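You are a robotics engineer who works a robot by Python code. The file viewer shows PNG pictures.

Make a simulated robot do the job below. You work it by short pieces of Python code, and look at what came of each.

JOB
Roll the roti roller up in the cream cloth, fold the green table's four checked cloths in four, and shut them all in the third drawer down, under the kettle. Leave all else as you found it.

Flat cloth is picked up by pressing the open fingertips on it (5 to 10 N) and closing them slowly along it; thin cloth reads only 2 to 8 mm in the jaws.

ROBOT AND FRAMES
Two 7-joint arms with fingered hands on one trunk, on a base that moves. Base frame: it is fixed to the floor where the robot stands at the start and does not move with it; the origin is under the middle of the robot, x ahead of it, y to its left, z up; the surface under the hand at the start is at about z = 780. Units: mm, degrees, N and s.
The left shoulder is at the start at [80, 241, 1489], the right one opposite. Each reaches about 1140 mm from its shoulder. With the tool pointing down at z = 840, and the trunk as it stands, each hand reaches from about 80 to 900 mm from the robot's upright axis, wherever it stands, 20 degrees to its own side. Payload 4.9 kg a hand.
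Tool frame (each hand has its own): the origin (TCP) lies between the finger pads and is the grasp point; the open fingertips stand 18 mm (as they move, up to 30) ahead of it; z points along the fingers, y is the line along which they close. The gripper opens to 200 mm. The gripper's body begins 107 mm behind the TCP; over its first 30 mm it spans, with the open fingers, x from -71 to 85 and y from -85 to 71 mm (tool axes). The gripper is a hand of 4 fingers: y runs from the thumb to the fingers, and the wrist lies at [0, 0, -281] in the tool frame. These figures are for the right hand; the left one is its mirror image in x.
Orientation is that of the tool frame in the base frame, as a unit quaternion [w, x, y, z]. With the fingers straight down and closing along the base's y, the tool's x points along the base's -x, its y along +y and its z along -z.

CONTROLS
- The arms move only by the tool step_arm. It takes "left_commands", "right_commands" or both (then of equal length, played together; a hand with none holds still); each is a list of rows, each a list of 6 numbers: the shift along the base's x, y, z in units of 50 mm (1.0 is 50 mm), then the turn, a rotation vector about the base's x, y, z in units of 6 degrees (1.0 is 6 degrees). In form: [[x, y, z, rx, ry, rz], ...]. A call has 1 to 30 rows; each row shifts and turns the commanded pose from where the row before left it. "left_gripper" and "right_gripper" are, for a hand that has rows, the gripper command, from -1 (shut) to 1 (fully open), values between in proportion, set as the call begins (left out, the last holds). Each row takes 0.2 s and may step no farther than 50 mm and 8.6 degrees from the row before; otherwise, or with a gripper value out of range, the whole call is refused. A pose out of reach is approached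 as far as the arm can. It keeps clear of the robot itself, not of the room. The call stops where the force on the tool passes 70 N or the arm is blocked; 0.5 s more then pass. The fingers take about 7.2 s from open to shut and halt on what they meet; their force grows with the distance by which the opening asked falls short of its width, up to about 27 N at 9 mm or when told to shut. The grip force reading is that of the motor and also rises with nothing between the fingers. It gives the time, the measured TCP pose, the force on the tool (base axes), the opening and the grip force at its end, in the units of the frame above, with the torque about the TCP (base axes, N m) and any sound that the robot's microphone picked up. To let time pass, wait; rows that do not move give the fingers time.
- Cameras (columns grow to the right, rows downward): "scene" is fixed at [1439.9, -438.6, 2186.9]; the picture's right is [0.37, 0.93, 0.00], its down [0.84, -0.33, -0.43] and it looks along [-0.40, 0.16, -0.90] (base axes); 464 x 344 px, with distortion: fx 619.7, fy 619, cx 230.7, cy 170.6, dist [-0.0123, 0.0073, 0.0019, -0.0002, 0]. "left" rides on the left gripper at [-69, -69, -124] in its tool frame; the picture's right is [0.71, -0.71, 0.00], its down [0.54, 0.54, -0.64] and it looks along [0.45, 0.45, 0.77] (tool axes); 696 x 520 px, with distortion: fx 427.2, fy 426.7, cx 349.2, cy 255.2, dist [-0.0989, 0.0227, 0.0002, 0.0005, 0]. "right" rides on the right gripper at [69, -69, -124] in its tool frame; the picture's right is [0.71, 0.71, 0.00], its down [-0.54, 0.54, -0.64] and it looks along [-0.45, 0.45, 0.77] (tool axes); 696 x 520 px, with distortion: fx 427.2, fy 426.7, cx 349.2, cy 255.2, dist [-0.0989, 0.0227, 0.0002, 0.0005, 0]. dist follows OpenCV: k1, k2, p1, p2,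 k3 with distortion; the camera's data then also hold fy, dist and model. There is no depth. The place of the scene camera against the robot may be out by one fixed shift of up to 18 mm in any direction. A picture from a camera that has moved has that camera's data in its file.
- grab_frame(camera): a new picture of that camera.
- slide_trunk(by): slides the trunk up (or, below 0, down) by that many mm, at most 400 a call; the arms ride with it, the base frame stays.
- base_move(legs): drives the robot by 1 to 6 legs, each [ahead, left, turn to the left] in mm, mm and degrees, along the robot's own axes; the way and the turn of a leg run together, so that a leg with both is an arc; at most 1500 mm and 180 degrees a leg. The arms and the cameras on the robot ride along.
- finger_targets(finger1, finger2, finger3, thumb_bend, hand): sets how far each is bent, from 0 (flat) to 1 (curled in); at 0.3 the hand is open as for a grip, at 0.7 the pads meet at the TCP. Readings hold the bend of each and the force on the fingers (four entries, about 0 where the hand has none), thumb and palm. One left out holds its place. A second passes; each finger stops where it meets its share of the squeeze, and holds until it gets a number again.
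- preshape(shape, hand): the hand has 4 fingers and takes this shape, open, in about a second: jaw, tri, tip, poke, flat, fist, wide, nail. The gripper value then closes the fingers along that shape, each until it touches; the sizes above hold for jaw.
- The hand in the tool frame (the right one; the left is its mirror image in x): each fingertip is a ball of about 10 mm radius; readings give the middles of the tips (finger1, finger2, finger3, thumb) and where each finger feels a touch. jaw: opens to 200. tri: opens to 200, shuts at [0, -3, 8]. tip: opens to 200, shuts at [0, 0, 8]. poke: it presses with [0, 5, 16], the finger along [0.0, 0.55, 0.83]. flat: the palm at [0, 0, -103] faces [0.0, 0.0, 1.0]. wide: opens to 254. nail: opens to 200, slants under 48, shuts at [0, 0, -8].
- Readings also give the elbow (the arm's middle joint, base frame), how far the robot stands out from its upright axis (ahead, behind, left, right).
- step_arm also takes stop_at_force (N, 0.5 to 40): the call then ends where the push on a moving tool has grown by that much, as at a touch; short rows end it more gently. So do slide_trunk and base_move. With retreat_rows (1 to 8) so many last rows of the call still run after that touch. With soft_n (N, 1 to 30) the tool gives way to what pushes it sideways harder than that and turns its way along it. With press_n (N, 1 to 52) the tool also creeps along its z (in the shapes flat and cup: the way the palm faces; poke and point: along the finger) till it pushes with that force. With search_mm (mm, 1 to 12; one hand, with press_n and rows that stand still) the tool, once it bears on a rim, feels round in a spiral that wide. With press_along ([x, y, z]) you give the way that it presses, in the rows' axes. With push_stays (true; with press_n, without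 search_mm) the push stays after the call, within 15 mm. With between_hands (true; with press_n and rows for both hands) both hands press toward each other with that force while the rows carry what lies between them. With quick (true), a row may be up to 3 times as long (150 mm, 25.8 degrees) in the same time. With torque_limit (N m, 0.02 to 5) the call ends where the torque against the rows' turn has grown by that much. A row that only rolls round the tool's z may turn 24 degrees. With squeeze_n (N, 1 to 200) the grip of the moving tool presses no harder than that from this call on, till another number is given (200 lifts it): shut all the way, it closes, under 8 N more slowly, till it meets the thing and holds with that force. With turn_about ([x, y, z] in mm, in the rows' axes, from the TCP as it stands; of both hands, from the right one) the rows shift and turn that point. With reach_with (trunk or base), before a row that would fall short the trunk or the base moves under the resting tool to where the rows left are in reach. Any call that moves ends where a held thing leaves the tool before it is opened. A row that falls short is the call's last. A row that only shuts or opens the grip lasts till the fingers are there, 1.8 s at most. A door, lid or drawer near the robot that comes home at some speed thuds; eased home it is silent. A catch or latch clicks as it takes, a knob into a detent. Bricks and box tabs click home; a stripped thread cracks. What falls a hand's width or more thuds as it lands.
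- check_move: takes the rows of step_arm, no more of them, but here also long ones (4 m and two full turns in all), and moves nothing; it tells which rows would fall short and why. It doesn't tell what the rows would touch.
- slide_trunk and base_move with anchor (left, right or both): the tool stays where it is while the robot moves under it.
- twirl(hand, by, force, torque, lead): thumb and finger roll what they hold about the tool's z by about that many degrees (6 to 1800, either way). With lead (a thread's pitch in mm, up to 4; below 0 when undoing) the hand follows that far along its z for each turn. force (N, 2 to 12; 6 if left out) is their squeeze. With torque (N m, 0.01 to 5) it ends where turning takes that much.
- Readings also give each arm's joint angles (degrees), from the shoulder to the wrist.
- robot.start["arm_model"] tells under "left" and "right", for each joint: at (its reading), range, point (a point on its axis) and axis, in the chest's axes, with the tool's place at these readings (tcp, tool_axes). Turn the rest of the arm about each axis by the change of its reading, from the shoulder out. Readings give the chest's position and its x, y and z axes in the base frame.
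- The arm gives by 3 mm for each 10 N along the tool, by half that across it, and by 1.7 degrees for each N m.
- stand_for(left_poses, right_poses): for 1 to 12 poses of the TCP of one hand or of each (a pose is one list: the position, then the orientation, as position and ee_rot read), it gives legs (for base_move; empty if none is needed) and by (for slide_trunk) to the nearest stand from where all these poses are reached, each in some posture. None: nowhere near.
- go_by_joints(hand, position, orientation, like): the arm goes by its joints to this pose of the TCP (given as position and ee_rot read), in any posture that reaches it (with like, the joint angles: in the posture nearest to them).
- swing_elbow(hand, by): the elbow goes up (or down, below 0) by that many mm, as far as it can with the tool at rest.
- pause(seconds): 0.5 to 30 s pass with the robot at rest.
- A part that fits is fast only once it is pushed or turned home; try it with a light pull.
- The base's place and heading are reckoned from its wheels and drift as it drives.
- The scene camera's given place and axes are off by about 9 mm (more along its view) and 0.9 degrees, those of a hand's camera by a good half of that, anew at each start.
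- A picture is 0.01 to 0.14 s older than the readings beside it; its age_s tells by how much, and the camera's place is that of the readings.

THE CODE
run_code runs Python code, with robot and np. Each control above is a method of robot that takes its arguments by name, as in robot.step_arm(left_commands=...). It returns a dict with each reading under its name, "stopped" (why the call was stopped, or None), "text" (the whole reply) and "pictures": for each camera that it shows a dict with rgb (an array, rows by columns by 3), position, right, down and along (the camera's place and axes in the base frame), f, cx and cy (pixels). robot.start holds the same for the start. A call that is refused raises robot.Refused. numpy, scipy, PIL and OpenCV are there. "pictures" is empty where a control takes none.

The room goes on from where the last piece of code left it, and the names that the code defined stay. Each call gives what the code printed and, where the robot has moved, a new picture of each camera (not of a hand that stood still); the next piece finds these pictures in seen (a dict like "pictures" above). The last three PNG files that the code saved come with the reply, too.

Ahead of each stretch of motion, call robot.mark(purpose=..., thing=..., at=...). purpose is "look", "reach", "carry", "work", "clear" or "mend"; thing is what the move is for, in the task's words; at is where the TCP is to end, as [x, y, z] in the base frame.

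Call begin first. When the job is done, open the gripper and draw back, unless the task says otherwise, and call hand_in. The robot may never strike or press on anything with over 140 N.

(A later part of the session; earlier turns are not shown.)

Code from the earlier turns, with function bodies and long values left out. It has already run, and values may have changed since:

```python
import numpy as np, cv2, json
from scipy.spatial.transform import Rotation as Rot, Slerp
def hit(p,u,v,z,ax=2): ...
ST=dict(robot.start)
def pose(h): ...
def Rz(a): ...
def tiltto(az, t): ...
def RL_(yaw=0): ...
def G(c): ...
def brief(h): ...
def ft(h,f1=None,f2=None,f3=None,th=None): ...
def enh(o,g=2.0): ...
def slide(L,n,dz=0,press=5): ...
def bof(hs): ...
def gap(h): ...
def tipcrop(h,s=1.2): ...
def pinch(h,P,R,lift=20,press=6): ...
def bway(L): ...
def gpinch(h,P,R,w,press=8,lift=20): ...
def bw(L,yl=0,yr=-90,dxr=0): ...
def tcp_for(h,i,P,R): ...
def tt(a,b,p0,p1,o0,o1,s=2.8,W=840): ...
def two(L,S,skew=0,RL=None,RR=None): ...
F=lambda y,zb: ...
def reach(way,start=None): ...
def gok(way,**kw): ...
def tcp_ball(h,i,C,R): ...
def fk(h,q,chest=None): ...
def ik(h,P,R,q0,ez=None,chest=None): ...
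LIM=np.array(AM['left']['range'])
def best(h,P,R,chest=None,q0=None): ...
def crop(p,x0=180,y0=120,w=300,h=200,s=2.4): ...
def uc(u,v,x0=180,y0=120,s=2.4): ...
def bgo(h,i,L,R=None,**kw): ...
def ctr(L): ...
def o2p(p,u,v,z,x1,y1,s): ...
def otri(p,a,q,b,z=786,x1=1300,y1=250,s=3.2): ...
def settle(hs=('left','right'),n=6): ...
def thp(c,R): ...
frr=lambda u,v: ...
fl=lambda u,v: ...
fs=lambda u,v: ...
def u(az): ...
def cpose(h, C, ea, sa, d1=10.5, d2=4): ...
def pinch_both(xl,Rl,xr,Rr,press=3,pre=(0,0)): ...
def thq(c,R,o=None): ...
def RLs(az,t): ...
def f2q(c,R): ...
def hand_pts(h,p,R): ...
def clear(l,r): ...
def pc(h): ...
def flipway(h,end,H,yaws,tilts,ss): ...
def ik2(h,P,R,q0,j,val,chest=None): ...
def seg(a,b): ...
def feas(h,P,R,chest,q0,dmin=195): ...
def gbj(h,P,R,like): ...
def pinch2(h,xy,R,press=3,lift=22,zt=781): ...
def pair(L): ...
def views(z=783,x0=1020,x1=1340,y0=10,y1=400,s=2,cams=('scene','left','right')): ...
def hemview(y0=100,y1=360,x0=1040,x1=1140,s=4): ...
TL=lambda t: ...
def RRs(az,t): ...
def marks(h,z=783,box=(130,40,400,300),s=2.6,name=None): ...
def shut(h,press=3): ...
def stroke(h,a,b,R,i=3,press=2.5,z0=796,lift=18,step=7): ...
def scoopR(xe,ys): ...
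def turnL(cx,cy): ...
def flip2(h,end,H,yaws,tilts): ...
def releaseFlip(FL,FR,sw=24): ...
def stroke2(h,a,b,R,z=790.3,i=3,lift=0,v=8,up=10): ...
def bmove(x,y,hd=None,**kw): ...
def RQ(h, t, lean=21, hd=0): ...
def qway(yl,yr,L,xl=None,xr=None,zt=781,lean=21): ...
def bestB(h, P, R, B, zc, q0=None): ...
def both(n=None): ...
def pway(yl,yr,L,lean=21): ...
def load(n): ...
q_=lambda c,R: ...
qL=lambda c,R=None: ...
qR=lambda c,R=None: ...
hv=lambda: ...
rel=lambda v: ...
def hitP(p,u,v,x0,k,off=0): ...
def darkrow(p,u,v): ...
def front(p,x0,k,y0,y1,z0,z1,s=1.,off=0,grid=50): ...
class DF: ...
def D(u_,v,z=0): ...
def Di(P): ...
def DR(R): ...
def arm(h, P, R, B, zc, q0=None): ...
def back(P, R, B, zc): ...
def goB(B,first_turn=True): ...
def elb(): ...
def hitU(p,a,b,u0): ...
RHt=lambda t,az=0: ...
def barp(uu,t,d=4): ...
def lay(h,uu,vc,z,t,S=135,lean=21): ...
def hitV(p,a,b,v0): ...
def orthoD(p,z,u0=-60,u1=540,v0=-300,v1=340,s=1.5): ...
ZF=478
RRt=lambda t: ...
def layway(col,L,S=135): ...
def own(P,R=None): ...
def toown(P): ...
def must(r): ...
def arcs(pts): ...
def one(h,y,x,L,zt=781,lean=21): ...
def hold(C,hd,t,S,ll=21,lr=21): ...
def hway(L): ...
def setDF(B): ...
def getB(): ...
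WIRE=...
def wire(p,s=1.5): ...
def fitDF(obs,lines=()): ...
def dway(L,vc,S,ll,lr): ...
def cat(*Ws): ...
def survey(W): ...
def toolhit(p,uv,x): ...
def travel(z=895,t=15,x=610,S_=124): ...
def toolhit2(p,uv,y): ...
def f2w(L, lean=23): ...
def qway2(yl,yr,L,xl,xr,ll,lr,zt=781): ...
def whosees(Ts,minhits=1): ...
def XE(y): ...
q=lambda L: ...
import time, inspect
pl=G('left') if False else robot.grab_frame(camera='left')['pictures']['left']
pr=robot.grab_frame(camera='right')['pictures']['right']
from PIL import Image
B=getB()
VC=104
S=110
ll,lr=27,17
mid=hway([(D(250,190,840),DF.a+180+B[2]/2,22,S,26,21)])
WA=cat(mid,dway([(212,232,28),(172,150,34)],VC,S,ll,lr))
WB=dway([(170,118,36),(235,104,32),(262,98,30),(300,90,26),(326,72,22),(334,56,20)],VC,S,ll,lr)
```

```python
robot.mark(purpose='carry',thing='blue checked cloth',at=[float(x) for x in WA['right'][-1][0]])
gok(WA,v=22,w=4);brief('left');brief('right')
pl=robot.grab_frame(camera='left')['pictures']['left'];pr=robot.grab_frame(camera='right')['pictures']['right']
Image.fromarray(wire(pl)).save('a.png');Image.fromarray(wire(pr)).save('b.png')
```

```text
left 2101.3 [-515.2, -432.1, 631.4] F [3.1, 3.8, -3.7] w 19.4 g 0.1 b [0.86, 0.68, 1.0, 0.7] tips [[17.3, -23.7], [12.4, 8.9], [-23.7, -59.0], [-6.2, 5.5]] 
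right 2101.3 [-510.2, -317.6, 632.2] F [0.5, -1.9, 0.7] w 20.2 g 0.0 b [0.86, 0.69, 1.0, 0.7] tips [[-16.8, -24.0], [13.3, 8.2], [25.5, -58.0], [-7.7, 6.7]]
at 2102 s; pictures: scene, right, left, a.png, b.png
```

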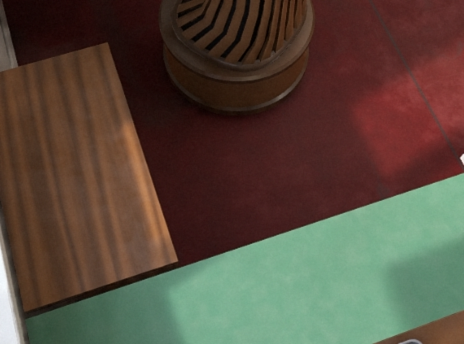

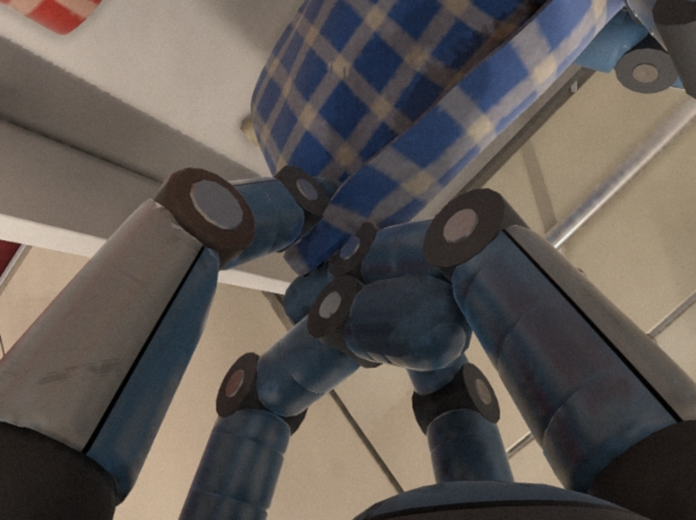

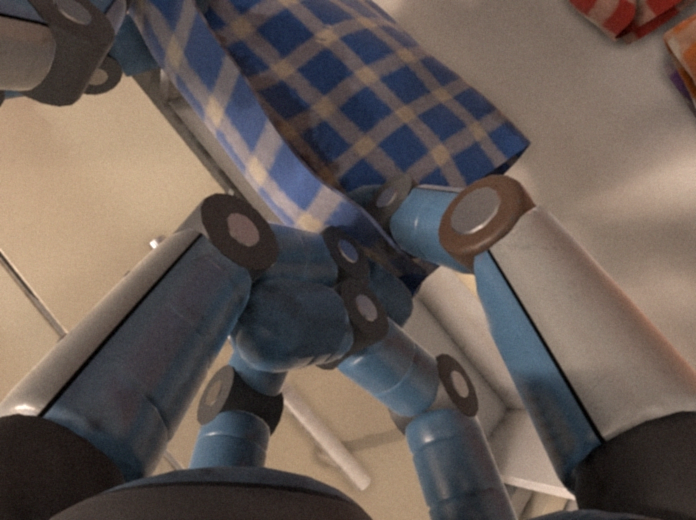

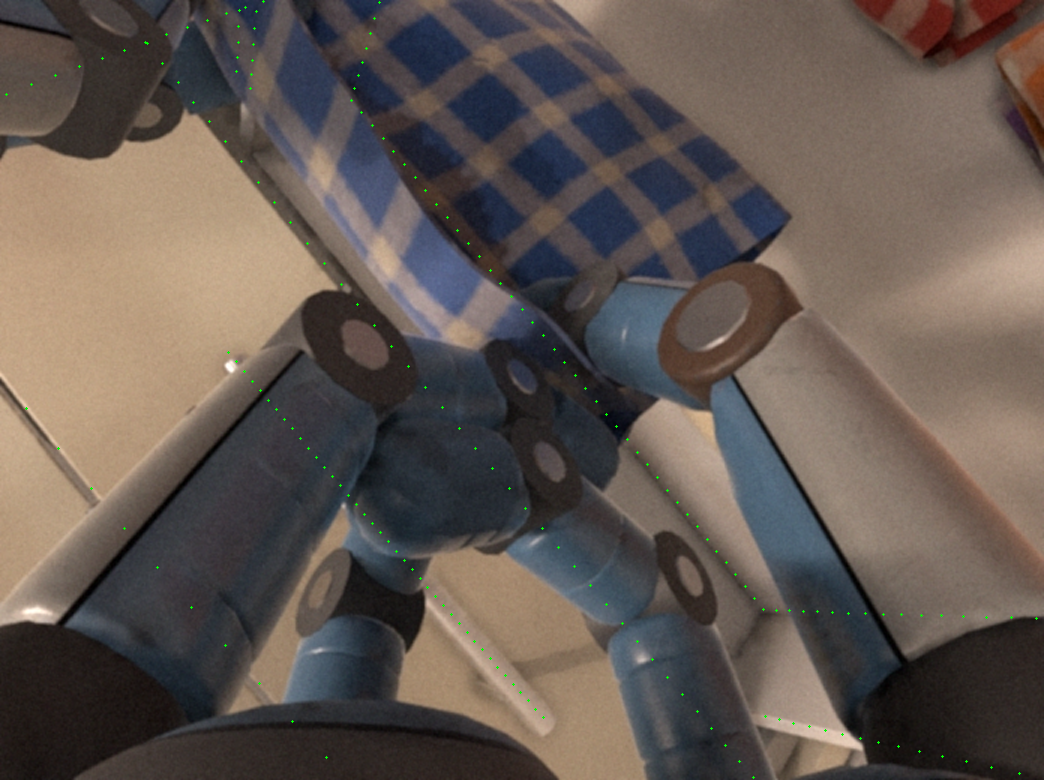

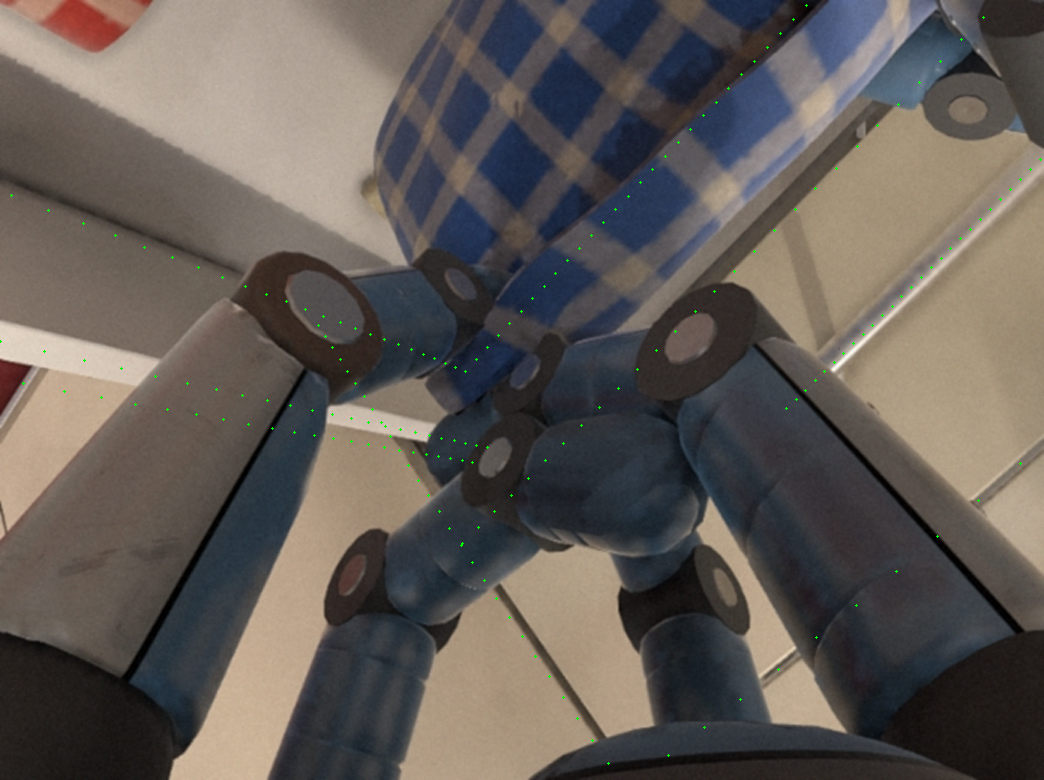

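```python
O0,a0=DF.O.copy(),DF.a
fitDF([(pl,(763,612),(-40,-204,478)),(pl,(231,366),(52,120,659)),(pl,(546,724),(52,-79,658))],[(pr,(100,333),'rt_in'),(pr,(400,420),'rt_in'),(pr,(420,460),'vgap'),(pr,(600,735),'vgap'),(pr,(900,305),'bar2'),(pr,(1000,208),'bar2')])
print([Di(pc(h)).round() for h in ('left','right')])
u_=lambda uv:((np.array(uv)+.5)/1.5-.5)
for z in (490,510,530,550):
    print(z,Di(hit(pl,*u_((790,216)),z)).round())
print('red',Di(hit(pl,*u_((930,57)),486)).round(),Di(hit(pr,*u_((100,52)),486)).round(),'orange',Di(hit(pl,*u_((1000,55)),496)).round())
print('roll',Di(hit(pr,*u_((365,190)),495)).round())
```

```text
(np.float64(733.9), np.float64(623.8), np.float64(36.67)) [-2.9  1.   4.5 -0.2 -0.3  0.2  1.8 -2.6 -2.6  0.8 -1.9 -2.2]
[array([177.,  57., 628.]), array([175., 167., 628.])]
490 [170.  30. 490.]
510 [184.  33. 510.]
530 [197.  36. 530.]
550 [211.  38. 550.]
red [238.  48. 486.] [241. 193. 486.] orange [256.  38. 496.]
roll [137. 181. 495.]
at 2102 s; pictures: none, as the robot has not moved
```

```python
VC=105
W1=dway([(176,112,36),(235,102,32),(262,98,30)],VC,S,ll,lr)
robot.mark(purpose='carry',thing='blue checked cloth',at=[float(x) for x in W1['right'][-1][0]])
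gok(W1,v=12,w=3);brief('left');brief('right')
```

```text
left 2105.1 [-430.8, -444.0, 580.3] F [1.6, 3.8, -3.3] w 19.4 g 0.1 b [0.86, 0.68, 1.0, 0.7] tips [[17.3, -23.7], [12.4, 8.9], [-23.7, -59.0], [-6.2, 5.5]] 
right 2105.1 [-424.1, -329.3, 580.5] F [-2.5, -2.7, 0.9] w 20.2 g 0.0 b [0.86, 0.69, 1.0, 0.7] tips [[-16.8, -24.0], [13.3, 8.2], [25.5, -58.0], [-7.7, 6.7]]
at 2105 s; pictures: scene, right, left
```

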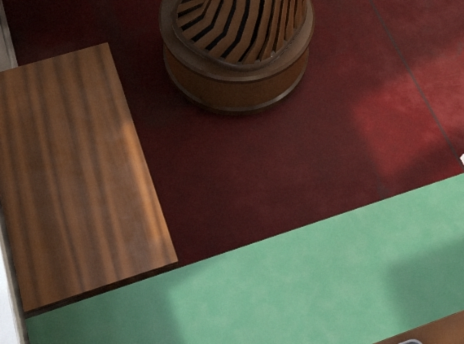

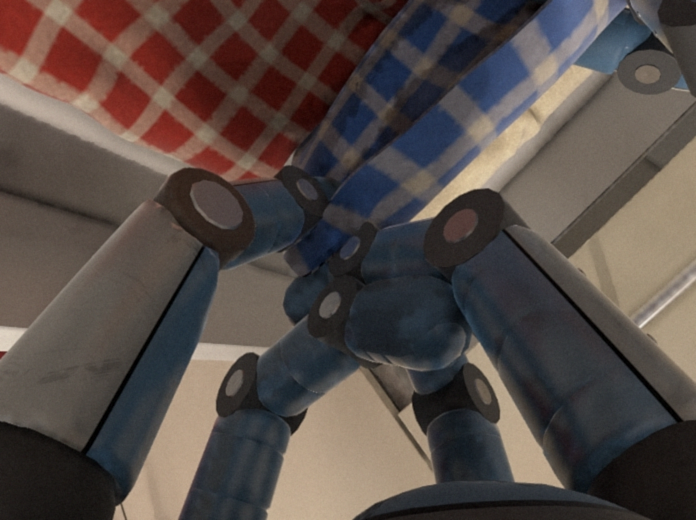

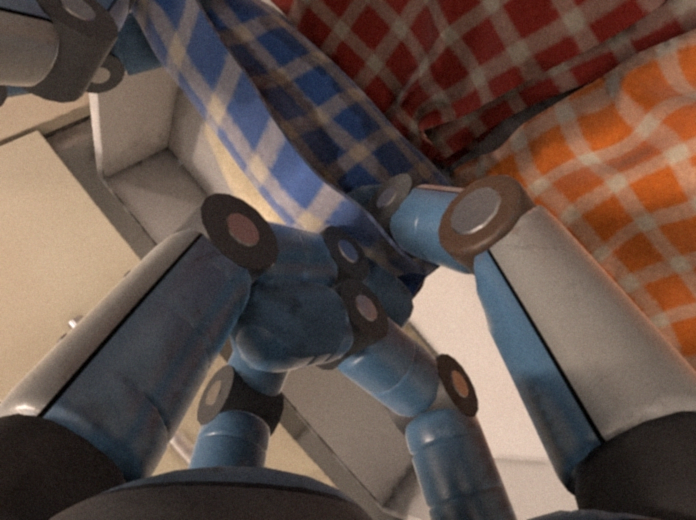

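```python
W2=dway([(300,90,26),(326,72,22),(335,56,20)],VC,S,ll,lr)
robot.mark(purpose='carry',thing='blue checked cloth',at=[float(x) for x in W2['right'][-1][0]])
gok(W2,v=10,w=3,stop_at_force=8);brief('left');brief('right');print([Di(pc(h)).round() for h in ('left','right')])
```

```text
left 2109.1 [-358.5, -448.4, 539.0] F [2.2, 4.6, -2.8] w 19.4 g 0.0 b [0.86, 0.68, 1.0, 0.7] tips [[17.3, -23.7], [12.4, 8.9], [-23.7, -59.0], [-6.2, 5.5]] 
right 2109.1 [-352.3, -333.1, 539.7] F [-0.1, -2.8, 0.6] w 20.2 g 0.0 b [0.86, 0.69, 1.0, 0.7] tips [[-16.8, -24.0], [11.6, 8.3], [25.5, -58.0], [-7.7, 6.7]] 
[array([335.,  50., 534.]), array([336., 160., 534.])]
at 2109 s; pictures: scene, right, left
```

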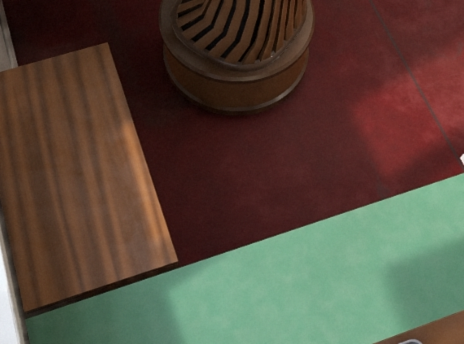

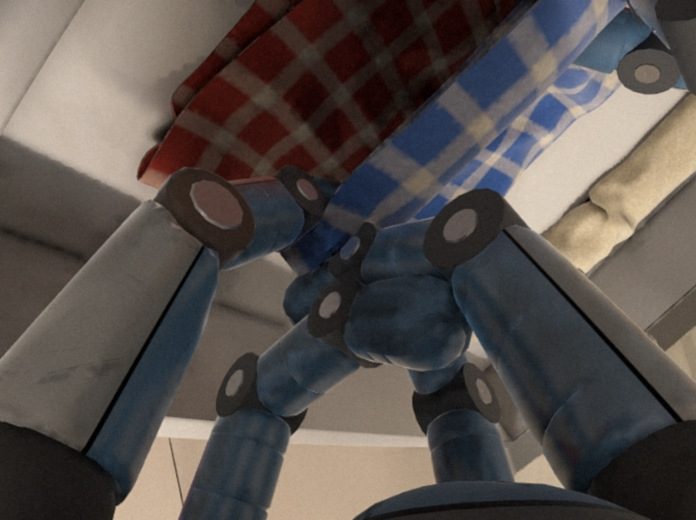

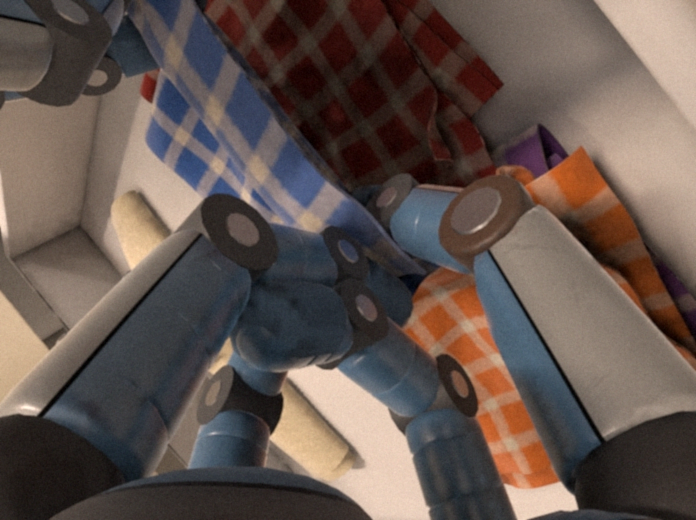

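```python
W3=dway([(343,74,20),(352,102,20)],VC,S,ll,lr)
robot.mark(purpose='clear',thing='blue checked cloth',at=[float(x) for x in W3['right'][-1][0]])
for h in ('left','right'): ft(h,None,.66,None,.635)
gok(W3,v=8,w=3,stop_at_force=8);brief('left');brief('right')
```

```text
left 2110.7 [-358.2, -449.4, 539.5] F [2.9, 0.8, -3.4] w 25.2 g 0.1 b [0.86, 0.66, 1.0, 0.63] tips [[17.3, -23.7], [20.4, 8.3], [-23.7, -59.0], [-23.2, 5.1]] 
right 2112.0 [-352.5, -332.3, 539.7] F [-0.1, 0.5, 0.9] w 25.2 g 0.1 b [0.86, 0.66, 1.0, 0.63] tips [[-17.1, -24.3], [19.0, 8.2], [25.5, -58.0], [-22.4, 5.6]] 
left 2114.6 [-341.9, -448.8, 585.3] F [2.0, 0.5, -3.4] w 24.8 g 0.0 b [0.86, 0.66, 1.0, 0.64] tips [[17.3, -23.7], [20.4, 8.3], [-23.7, -59.0], [-22.0, 4.2]] 
right 2114.6 [-334.5, -334.5, 586.1] F [-1.3, -0.1, -0.2] w 24.8 g 0.1 b [0.86, 0.66, 1.0, 0.63] tips [[-17.1, -24.3], [19.0, 8.2], [25.5, -58.0], [-22.6, 4.0]]
at 2115 s; pictures: scene, right, left
```

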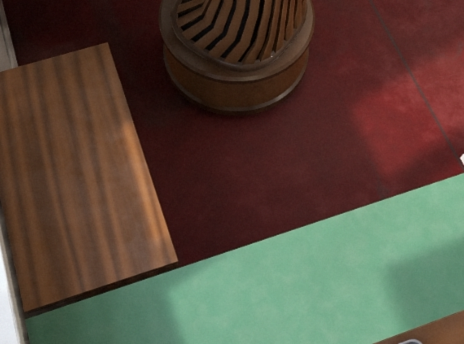

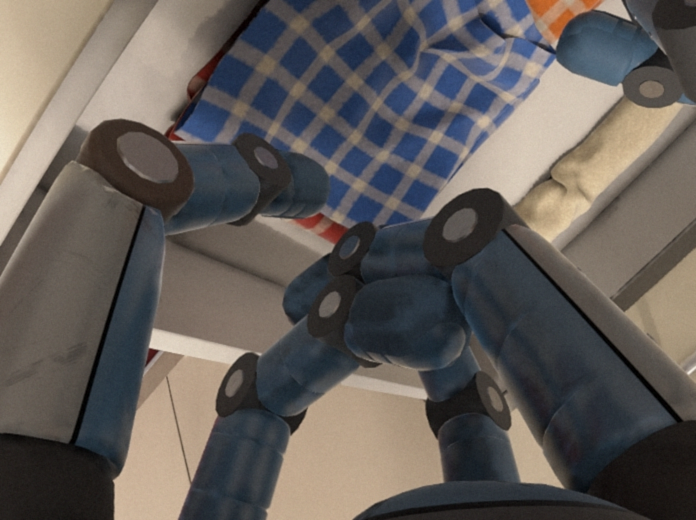

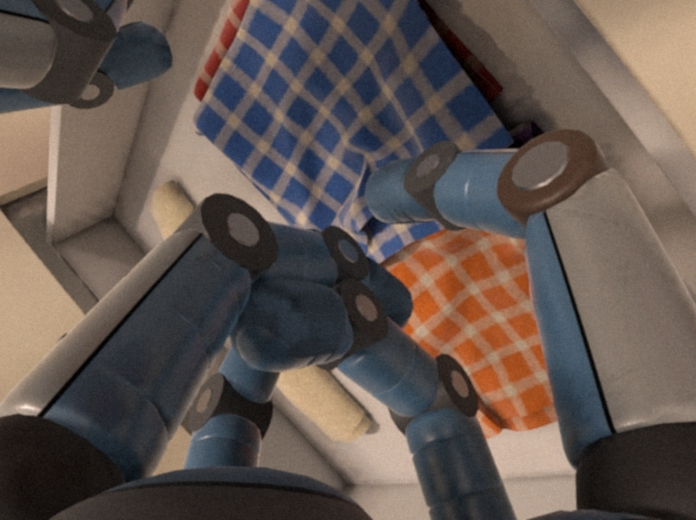

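```python
W4=dway([(345,160,18),(335,225,16)],VC,S,ll,lr)
robot.mark(purpose='clear',thing='blue checked cloth',at=[float(x) for x in W4['right'][-1][0]])
gok(W4,v=25,w=4)
pl=robot.grab_frame(camera='left')['pictures']['left'];pr=robot.grab_frame(camera='right')['pictures']['right']
Image.fromarray(orthoD(pl,ZF+20)).save('a.png');Image.fromarray(orthoD(pr,ZF+20)).save('b.png')
```

```text
at 2116 s; pictures: scene, right, left, a.png, b.png
```

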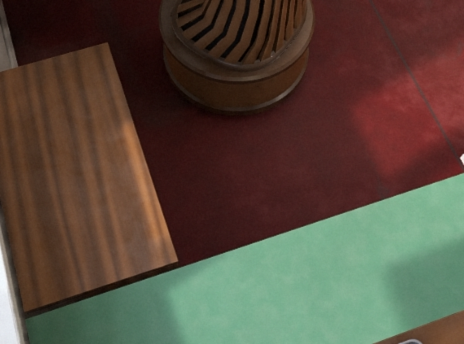

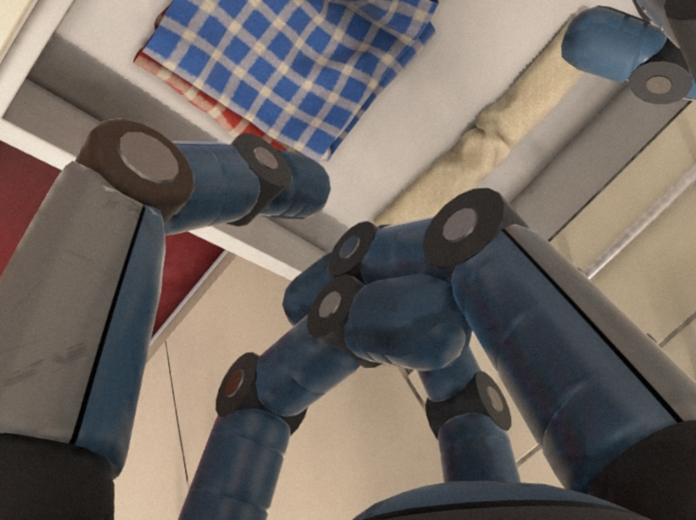

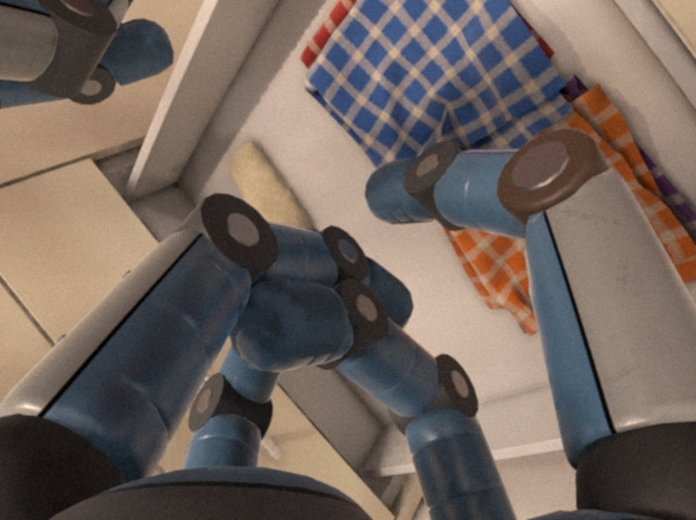

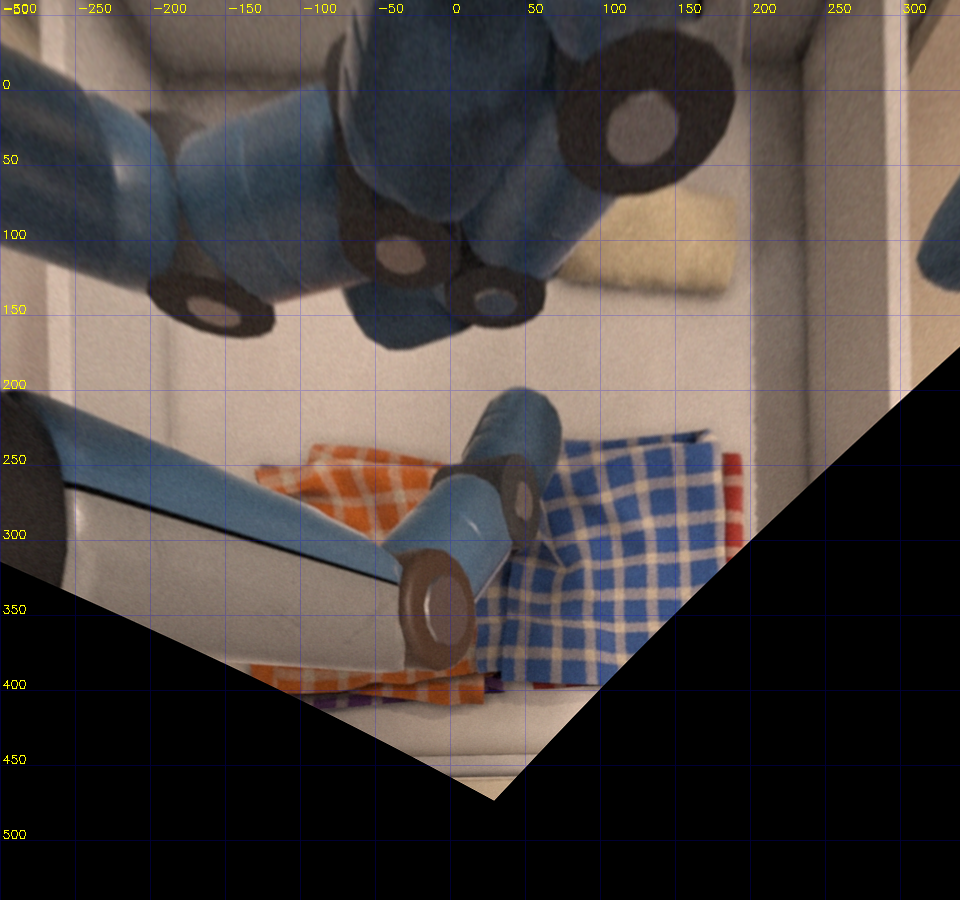

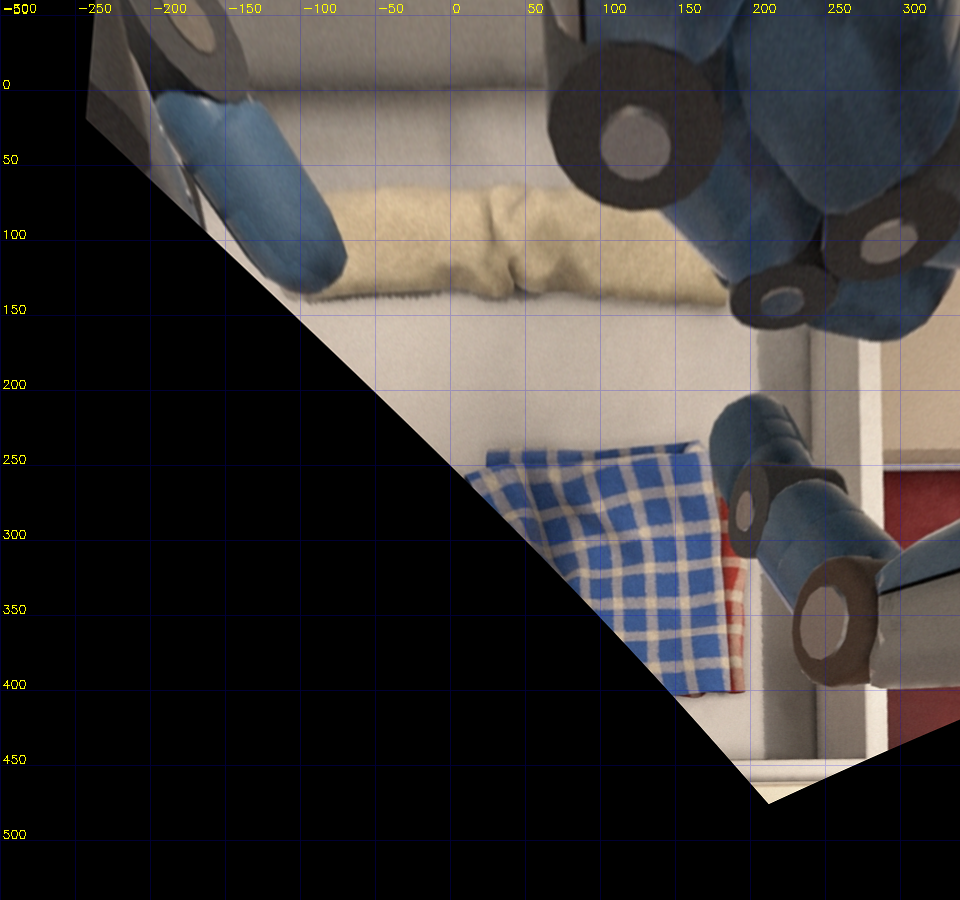

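```python
Rl=pose('left')[1]
inv=Rz(-DF.a)
print((inv*Rl).as_matrix().round(2));print((inv*RHt(60)).as_matrix().round(2));print((inv*RHt(60,20)).as_matrix().round(2))
print(ST['chest position'],Di(ST['chest position']).round(),[k for k in ST])
print([(j['point'],j['range']) for j in robot.start['arm_model']['left']['joints']] if 'joints' in robot.start['arm_model']['left'] else robot.start['arm_model']['left'])
```

```text
[[-0.1 -1.  -0.2]
 [-0.9 -0.   0.5]
 [-0.4  0.3 -0.8]]
[[-0.  -0.5 -0.9]
 [-1.   0.   0. ]
 [ 0.   0.9 -0.5]]
[[ 0.3 -0.5 -0.8]
 [-0.9 -0.2 -0.3]
 [ 0.   0.9 -0.5]]
[63.6, 101.6, 1282.5] [ 730.  620. 1282.] ['stopped', 'text', 'clock', 'left_position', 'left_ee_rot', 'left_wrist_force', 'left_ft_torque', 'left_width', 'left_grasp_force', 'left_shape', 'left_bend', 'left_finger forces', 'left_fingertips', 'left_joint angles', 'left_elbow', 'right_position', 'right_ee_rot', 'right_wrist_force', 'right_ft_torque', 'right_width', 'right_grasp_force', 'right_shape', 'right_bend', 'right_finger forces', 'right_fingertips', 'right_joint angles', 'right_elbow', 'trunk travel left (down, up)', 'robot x, y, heading', 'stands out', 'chest position', 'chest axes', 'pictures', 'arm_model', "left joints allow a turn about the tool's z of", "right joints allow a turn about the tool's z of", 'left_mean force', 'right_mean force', 'right_touch', 'stopped in row 5 (right hand)', 'stopped in row 3 (right hand)', 'stopped in row 1 (right hand)', 'stopped in row 4 (right hand)', 'stopped in row 1 (left hand)', 'stopped in row 8 (right hand)', 'stopped in row 3 (left hand)', 'stopped in row 4 (left hand)', 'left_touch', 'left hand out of reach, approached as far as the arm can', 'stopped in row 17 (left hand)', 'stopped in row 8 (left hand)', 'stopped in row 6 (left hand)',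 'stopped in row 9 (left hand)', 'stopped in row 7 (right hand)', 'stopped in row 6 (right hand)', 'the left forearm leant on something, up to 49 N', 'stops so far', 'the left forearm leant on something, up to 50 N', 'the left forearm leant on something, up to 11 N', 'cut short', 'stopped in row 5 (left hand)']
{'at': [-60.92, 47.05, 80.98, 93.16, -46.85, -98.62, 64.79], 'range': [[-107.0, 107.0], [-66.0, 124.0], [-147.0, 147.0], [2.0, 147.0], [-164.0, 164.0], [-115.0, 115.0], [-172.0, 172.0]], 'point': [[73.4, 244.7, 110.2], [73.9, 244.4, -0.1], [122.0, 158.4, -91.1], [272.1, -26.3, -298.6], [407.0, 3.8, -305.9], [657.8, 122.2, -262.5], [658.3, 121.9, -332.5]], 'axis': [[-0.0041, 0.0023, 1.0], [-0.8739, -0.4861, -0.0025], [-0.3586, 0.6412, 0.6784], [0.1871, -0.6627, 0.7252], [-0.8934, -0.4217, -0.1549], [0.4259, -0.9047, 0.0064], [-0.0073, 0.0037, 1.0]], 'slides': [False, False, False, False, False, False, False], 'tcp': [659.9, 121.1, -543.2], 'tool_axes': [[-1.0, -0.0001, -0.0073], [0.0, 1.0, -0.0037], [0.0073, -0.0037, -1.0]]}
at 2116 s; pictures: none, as the robot has not moved
```

```python
print(ST['trunk travel left (down, up)'],ST['left_fingertips'])
B=getB()
def pushp(uu,t,az=10,v=200,z=540):
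    R=RHt(t,az);tip=np.array([0,20.4,8.3]);return (D(uu+10,v,z)-R.apply(tip),R)
for zc in (1282,1220,1180,1140):
  for az in (0,15):
    for t0,t1 in ((50,62),(58,68)):
        q0=None;o=[]
        for uu in (500,350,180,10):
            t=t0+(t1-t0)*(500-uu)/490
            q,m,e,err=arm('left',*pushp(uu,t,az),B,zc,q0);q0=q;o.append((m,int(q[3]),[int(x) for x in e],float(err)))
        print(zc,az,t0,o)
```

```text
[-300.0, 540.0] [[17.3, -0.1, -23.7], [-0.2, 20.4, 8.3], [-23.7, 0.3, -59.0], [-1.0, -22.0, 4.2]]
1282 0 50 [(-12, 103, [1006, 78, 1008], 0.0), (3, 94, [930, 113, 937], 0.0), (30, 76, [798, 157, 891], 0.0), (37, 39, [617, 243, 901], 0.0)]
1282 0 58 [(-14, 97, [1008, 92, 994], 0.0), (1, 89, [930, 123, 930], 0.0), (30, 71, [799, 174, 882], 0.0), (28, 30, [566, 219, 944], 0.0)]
1282 15 50 [(-16, 105, [980, 78, 991], 0.0), (0, 96, [911, 121, 925], 0.0), (30, 78, [799, 202, 868], 0.0), (40, 42, [588, 222, 926], 0.0)]
1282 15 58 [(-19, 100, [980, 91, 978], 0.0), (-3, 91, [909, 131, 919], 0.0), (30, 73, [805, 231, 857], 0.0), (32, 34, [573, 244, 927], 0.0)]
1220 0 50 [(-11, 113, [1022, 57, 983], 0.0), (4, 105, [944, 86, 904], 0.0), (30, 87, [831, 164, 825], 0.0), (56, 58, [656, 193, 842], 0.0)]
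1220 0 58 [(-14, 108, [1025, 68, 971], 0.0), (1, 100, [946, 93, 898], 0.0), (25, 83, [820, 136, 841], 0.0), (30, 53, [661, 232, 823], 0.0)]
1220 15 50 [(-16, 116, [993, 57, 963], 0.0), (0, 107, [922, 95, 888], 0.0), (27, 89, [828, 209, 803], 0.0), (58, 60, [636, 197, 849], 0.0)]
1220 15 58 [(-19, 111, [995, 67, 951], 0.0), (-3, 103, [923, 102, 883], 0.0), (25, 86, [830, 210, 803], 0.0), (54, 56, [626, 196, 855], 0.0)]
1180 0 50 [(-11, 119, [1030, 46, 968], 0.0), (5, 111, [952, 70, 882], 0.0), (30, 94, [843, 160, 787], 0.0), (63, 66, [670, 172, 807], 0.0)]
1180 0 58 [(-13, 114, [1035, 56, 957], 0.0), (2, 107, [955, 77, 877], 0.0), (28, 90, [855, 197, 770], 0.0), (-10, 63, [565, 456, 813], 0.0)]
1180 15 50 [(-15, 122, [1001, 44, 944], 0.0), (1, 113, [928, 80, 863], 0.0), (27, 96, [834, 191, 771], 0.0), (58, 68, [651, 180, 811], 0.0)]
1180 15 58 [(-18, 117, [1004, 54, 933], 0.0), (-2, 109, [930, 85, 859], 0.0), (24, 92, [837, 188, 773], 0.0), (54, 65, [647, 181, 812], 0.0)]
1140 0 50 [(-9, 125, [1038, 36, 953], 0.0), (6, 117, [957, 58, 860], 0.0), (30, 100, [847, 140, 759], 0.0), (58, 74, [679, 150, 777], 0.0)]
1140 0 58 [(-12, 121, [1044, 47, 942], 0.0), (3, 113, [962, 62, 856], 0.0), (28, 97, [863, 180, 739], 0.0), (-6, 71, [572, 473, 773], 0.0)]
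1140 15 50 [(-14, 128, [1009, 35, 926], 0.0), (3, 119, [934, 67, 837], 0.0), (27, 102, [837, 177, 738], 0.0), (56, 75, [660, 165, 776], 0.0)]
1140 15 58 [(-18, 124, [1011, 43, 915], 0.0), (-1, 116, [936, 71, 835], 0.0), (24, 99, [842, 171, 742], 0.0), (53, 73, [661, 167, 775], 0.0)]
at 2116 s; pictures: none, as the robot has not moved
```

```python
print(arm('left',*pushp(500,50,0),B,1220)[0],LIM.tolist())
for zc in (1282,1200):
  for v in (200,21):
    for az in (-30,-15,0):
      for t0,t1 in ((45,62),):
        q0=None;o=[]
        for uu in (490,350,180,10):
            f=(490-uu)/480;t=t0+(t1-t0)*f
            q,m,e,err=arm('left',*pushp(uu,t,az*(1-f)+10*f,v,560),B,zc,q0);q0=q;o.append((m,int(q[3]),[int(x) for x in e],float(err)))
        print(zc,v,az,t0,o)
```

```text
[  88.   64. -158.  113.  -47.  -24.   90.] [[-107.0, 107.0], [-66.0, 124.0], [-147.0, 147.0], [2.0, 147.0], [-164.0, 164.0], [-115.0, 115.0], [-172.0, 172.0]]
1282 200 -30 45 [(3, 100, [1007, 70, 1016], 0.0), (13, 94, [937, 106, 945], 0.0), (34, 79, [823, 241, 853], 0.0), (47, 49, [640, 314, 872], 0.0)]
1282 200 -15 45 [(-4, 105, [1013, 68, 1024], 0.0), (8, 97, [938, 102, 950], 0.0), (32, 81, [818, 183, 876], 0.0), (47, 49, [642, 273, 880], 0.0)]
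1282 200 0 45 [(-9, 109, [1003, 65, 1020], 0.0), (4, 100, [931, 102, 947], 0.0), (30, 82, [812, 180, 879], 0.0), (47, 49, [627, 220, 905], 0.0)]
1282 21 -30 45 [(20, 78, [979, 67, 1002], 0.0), (30, 74, [901, 73, 963], 0.0), (44, 61, [773, 96, 935], 0.0), (11, 13, [543, 218, 962], 0.3)]
1282 21 -15 45 [(15, 87, [1011, 74, 1016], 0.0), (26, 80, [926, 93, 953], 0.0), (39, 64, [777, 89, 939], 0.0), (11, 13, [543, 218, 962], 0.3)]
1282 21 0 45 [(8, 94, [1023, 72, 1027], 0.0), (21, 86, [939, 100, 951], 0.0), (45, 67, [791, 127, 909], 0.0), (11, 13, [542, 211, 966], 0.2)]
1200 200 -30 45 [(5, 112, [1025, 42, 988], 0.0), (14, 107, [955, 70, 904], 0.0), (32, 93, [846, 200, 788], 0.0), (66, 68, [679, 245, 792], 0.0)]
1200 200 -15 45 [(-2, 118, [1030, 42, 995], 0.0), (9, 110, [955, 68, 906], 0.0), (30, 95, [839, 153, 811], 0.0), (66, 68, [672, 208, 809], 0.0)]
1200 200 0 45 [(-7, 122, [1019, 40, 986], 0.0), (6, 113, [946, 71, 899], 0.0), (29, 96, [843, 194, 790], 0.0), (66, 68, [672, 204, 811], 0.0)]
1200 21 -30 45 [(19, 91, [1010, 38, 982], 0.0), (28, 88, [936, 45, 924], 0.0), (44, 77, [816, 82, 862], 0.0), (50, 52, [649, 172, 836], 0.0)]
1200 21 -15 45 [(14, 99, [1034, 43, 997], 0.0), (24, 94, [955, 57, 920], 0.0), (43, 80, [824, 111, 838], 0.0), (50, 52, [650, 163, 841], 0.0)]
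1200 21 0 45 [(9, 106, [1044, 45, 1006], 0.0), (20, 99, [963, 62, 917], 0.0), (41, 82, [824, 93, 852], 0.0), (50, 52, [648, 143, 855], 0.0)]
at 2116 s; pictures: none, as the robot has not moved
```

```python
print((inv*RRt(60)).as_matrix().round(2));print((inv*pose('right')[1]).as_matrix().round(2));print(ST['right_fingertips'],ST['right_joint angles'],ST['left_joint angles'])
def pushr(uu,t,az=10,v=200,z=540):
    R=RHt(t,az);tip=np.array([0,19,8.2]);return (D(uu+10,v,z)-R.apply(tip),R)
for v in (200,):
  for a0,a1 in ((10,10),(25,15),(40,20)):
      for t0,t1 in ((45,62),(55,65)):
        q0=None;o=[]
        for uu in (495,350,180,10):
            f=(495-uu)/485;t=t0+(t1-t0)*f
            q,m,e,err=best('right',*pushr(uu,t,a0*(1-f)+a1*f,v,550),None,q0);q0=q;o.append((m,int(q[3]),[int(x) for x in Di(e)],float(err)))
        print(v,a0,t0,o)
```

```text
[[ 0.3 -0.3 -0.9]
 [-0.7 -0.7  0. ]
 [-0.6  0.6 -0.5]]
[[ 0.1 -1.  -0.3]
 [-1.  -0.  -0.3]
 [ 0.3  0.3 -0.9]]
[[-17.1, -0.3, -24.3], [0.5, 19.0, 8.2], [25.5, 0.2, -58.0], [0.1, -22.6, 4.0]] [10.3, 69.6, -113.3, 99.8, 39.9, -72.4, 139.7] [58.3, 60.3, -99.9, 83.8, 91.8, -68.0, -18.5]
200 10 45 [(22, 62, [451, 437, 986], 0.0), (24, 64, [368, 468, 987], 0.0), (30, 58, [310, 523, 974], 0.0), (30, 37, [308, 522, 975], 0.0)]
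200 10 55 [(19, 50, [508, 438, 975], 0.0), (22, 57, [406, 465, 972], 0.0), (30, 53, [335, 514, 965], 0.0), (29, 31, [329, 515, 967], 0.0)]
200 25 45 [(24, 73, [408, 449, 987], 0.0), (26, 73, [333, 523, 959], 0.0), (30, 65, [287, 566, 959], 0.0), (31, 43, [286, 551, 971], 0.0)]
200 25 55 [(19, 65, [450, 454, 967], 0.0), (23, 67, [362, 520, 945], 0.0), (30, 61, [307, 559, 950], 0.0), (32, 39, [303, 546, 962], 0.0)]
200 40 45 [(27, 82, [361, 530, 938], 0.0), (30, 80, [315, 604, 922], 0.0), (30, 70, [276, 617, 942], 0.0), (35, 48, [274, 586, 959], 0.0)]
200 40 55 [(30, 76, [427, 628, 867], 0.0), (34, 75, [365, 644, 882], 0.0), (38, 67, [318, 644, 905], 0.0), (43, 45, [300, 596, 935], 0.0)]
at 2116 s; pictures: none, as the robot has not moved
```

```python
VP,ZP=218,535
Rr0=pose('right')[1];Rl0=pose('left')[1];print(Di(pose('left')[0]).round(),Di(pose('right')[0]).round())
from scipy.spatial.transform import Slerp
def sl(a,b,f): return Slerp([0,1],Rot.concatenate([a,b]))(f)
Pa=pushr(500,55,25,VP,ZP)
Rl1=DR(Rz(10)*tiltto(0,20)*RL_(-90))
WC={'right':[(D(450,205,715),sl(Rr0,Pa[1],.45)),(D(525,222,650),sl(Rr0,Pa[1],.9)),Pa],
    'left':[(D(375,30,800),sl(Rl0,Rl1,.3)),(D(400,30,870),sl(Rl0,Rl1,.7)),(D(410,35,900),Rl1)]}
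survey(WC)
WP=[pushr(uu,55+11*(500-uu)/485,25-13*(500-uu)/485,VP,ZP) for uu in (400,300,200,100,45,5)]
W={'right':WC['right']+WP,'left':WC['left']+[WC['left'][-1]]*6}
survey(W);print(reach(W))
```

```text
[340.  46. 709.] [340. 163. 708.]
right [(20, 105, [251, 472, 1085], 0.0), (9, 89, [381, 423, 1031], 0.0), (19, 64, [454, 469, 954], 0.0)]
left [(41, 101, [867, -28, 1099], 0.0), (30, 117, [905, -34, 1132], 0.0), (22, 125, [909, -37, 1143], 0.0)]
clear [164, 269, 377]
right [(20, 105, [251, 472, 1085], 0.0), (9, 89, [381, 423, 1031], 0.0), (19, 64, [454, 469, 954], 0.0), (21, 66, [392, 509, 940], 0.0), (30, 65, [394, 622, 879], 0.0), (36, 59, [363, 620, 891], 0.0), (43, 49, [342, 602, 909], 0.0), (39, 41, [338, 580, 920], 0.0), (28, 30, [345, 555, 931], 0.0)]
left [(41, 101, [867, -28, 1099], 0.0), (30, 117, [905, -34, 1132], 0.0), (22, 125, [909, -37, 1143], 0.0), (22, 125, [909, -38, 1145], 0.0), (22, 125, [909, -38, 1145], 0.0), (22, 125, [909, -38, 1145], 0.0), (22, 125, [909, -38, 1145], 0.0), (22, 125, [909, -38, 1145], 0.0), (22, 125, [909, -38, 1145], 0.0)]
clear [164, 269, 377, 366, 372, 392, 417, 437, 455]
True
at 2116 s; pictures: scene
```

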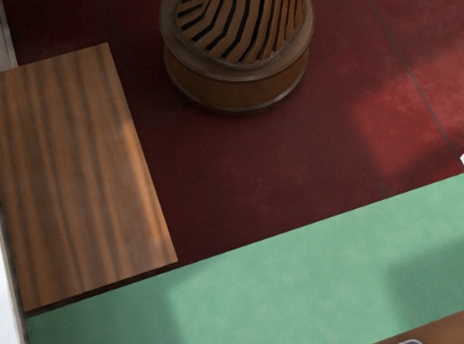

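```python
WC['left']=[(D(365,42,780),sl(Rl0,Rl1,.3)),(D(385,50,835),sl(Rl0,Rl1,.7)),(D(395,60,865),Rl1)]
survey(WC)
robot.mark(purpose='reach',thing='third drawer',at=[float(x) for x in Pa[0]])
gok(WC,v=26,w=4.5);brief('left');brief('right');print(Di(ST['left_elbow']).round(),Di(ST['right_elbow']).round())
pl=robot.grab_frame(camera='left')['pictures']['left'];pr=robot.grab_frame(camera='right')['pictures']['right']
Image.fromarray(wire(pl)).save('a.png');Image.fromarray(wire(pr)).save('b.png')
```

```text
right [(20, 105, [251, 472, 1085], 0.0), (9, 89, [381, 423, 1031], 0.0), (19, 64, [454, 469, 954], 0.0)]
left [(42, 100, [857, -23, 1087], 0.0), (31, 116, [888, -26, 1104], 0.0), (22, 125, [890, -30, 1113], 0.0)]
clear [148, 237, 340]
left 2119.7 [-303.2, -438.1, 865.5] F [0.9, -1.4, -1.6] w 24.5 g 0.1 b [0.86, 0.66, 1.0, 0.64] tips [[17.3, -23.7], [20.4, 8.3], [-23.7, -59.0], [-22.0, 4.2]] 
right 2119.7 [-163.3, -280.9, 524.6] F [0.0, -0.1, 2.5] w 24.8 g 0.0 b [0.86, 0.66, 1.0, 0.63] tips [[-17.1, -24.3], [19.0, 8.2], [25.5, -58.0], [-22.6, 4.0]] 
[ 887.  -37. 1145.] [461. 453. 970.]
at 2120 s; pictures: scene, right, left, a.png, b.png
```

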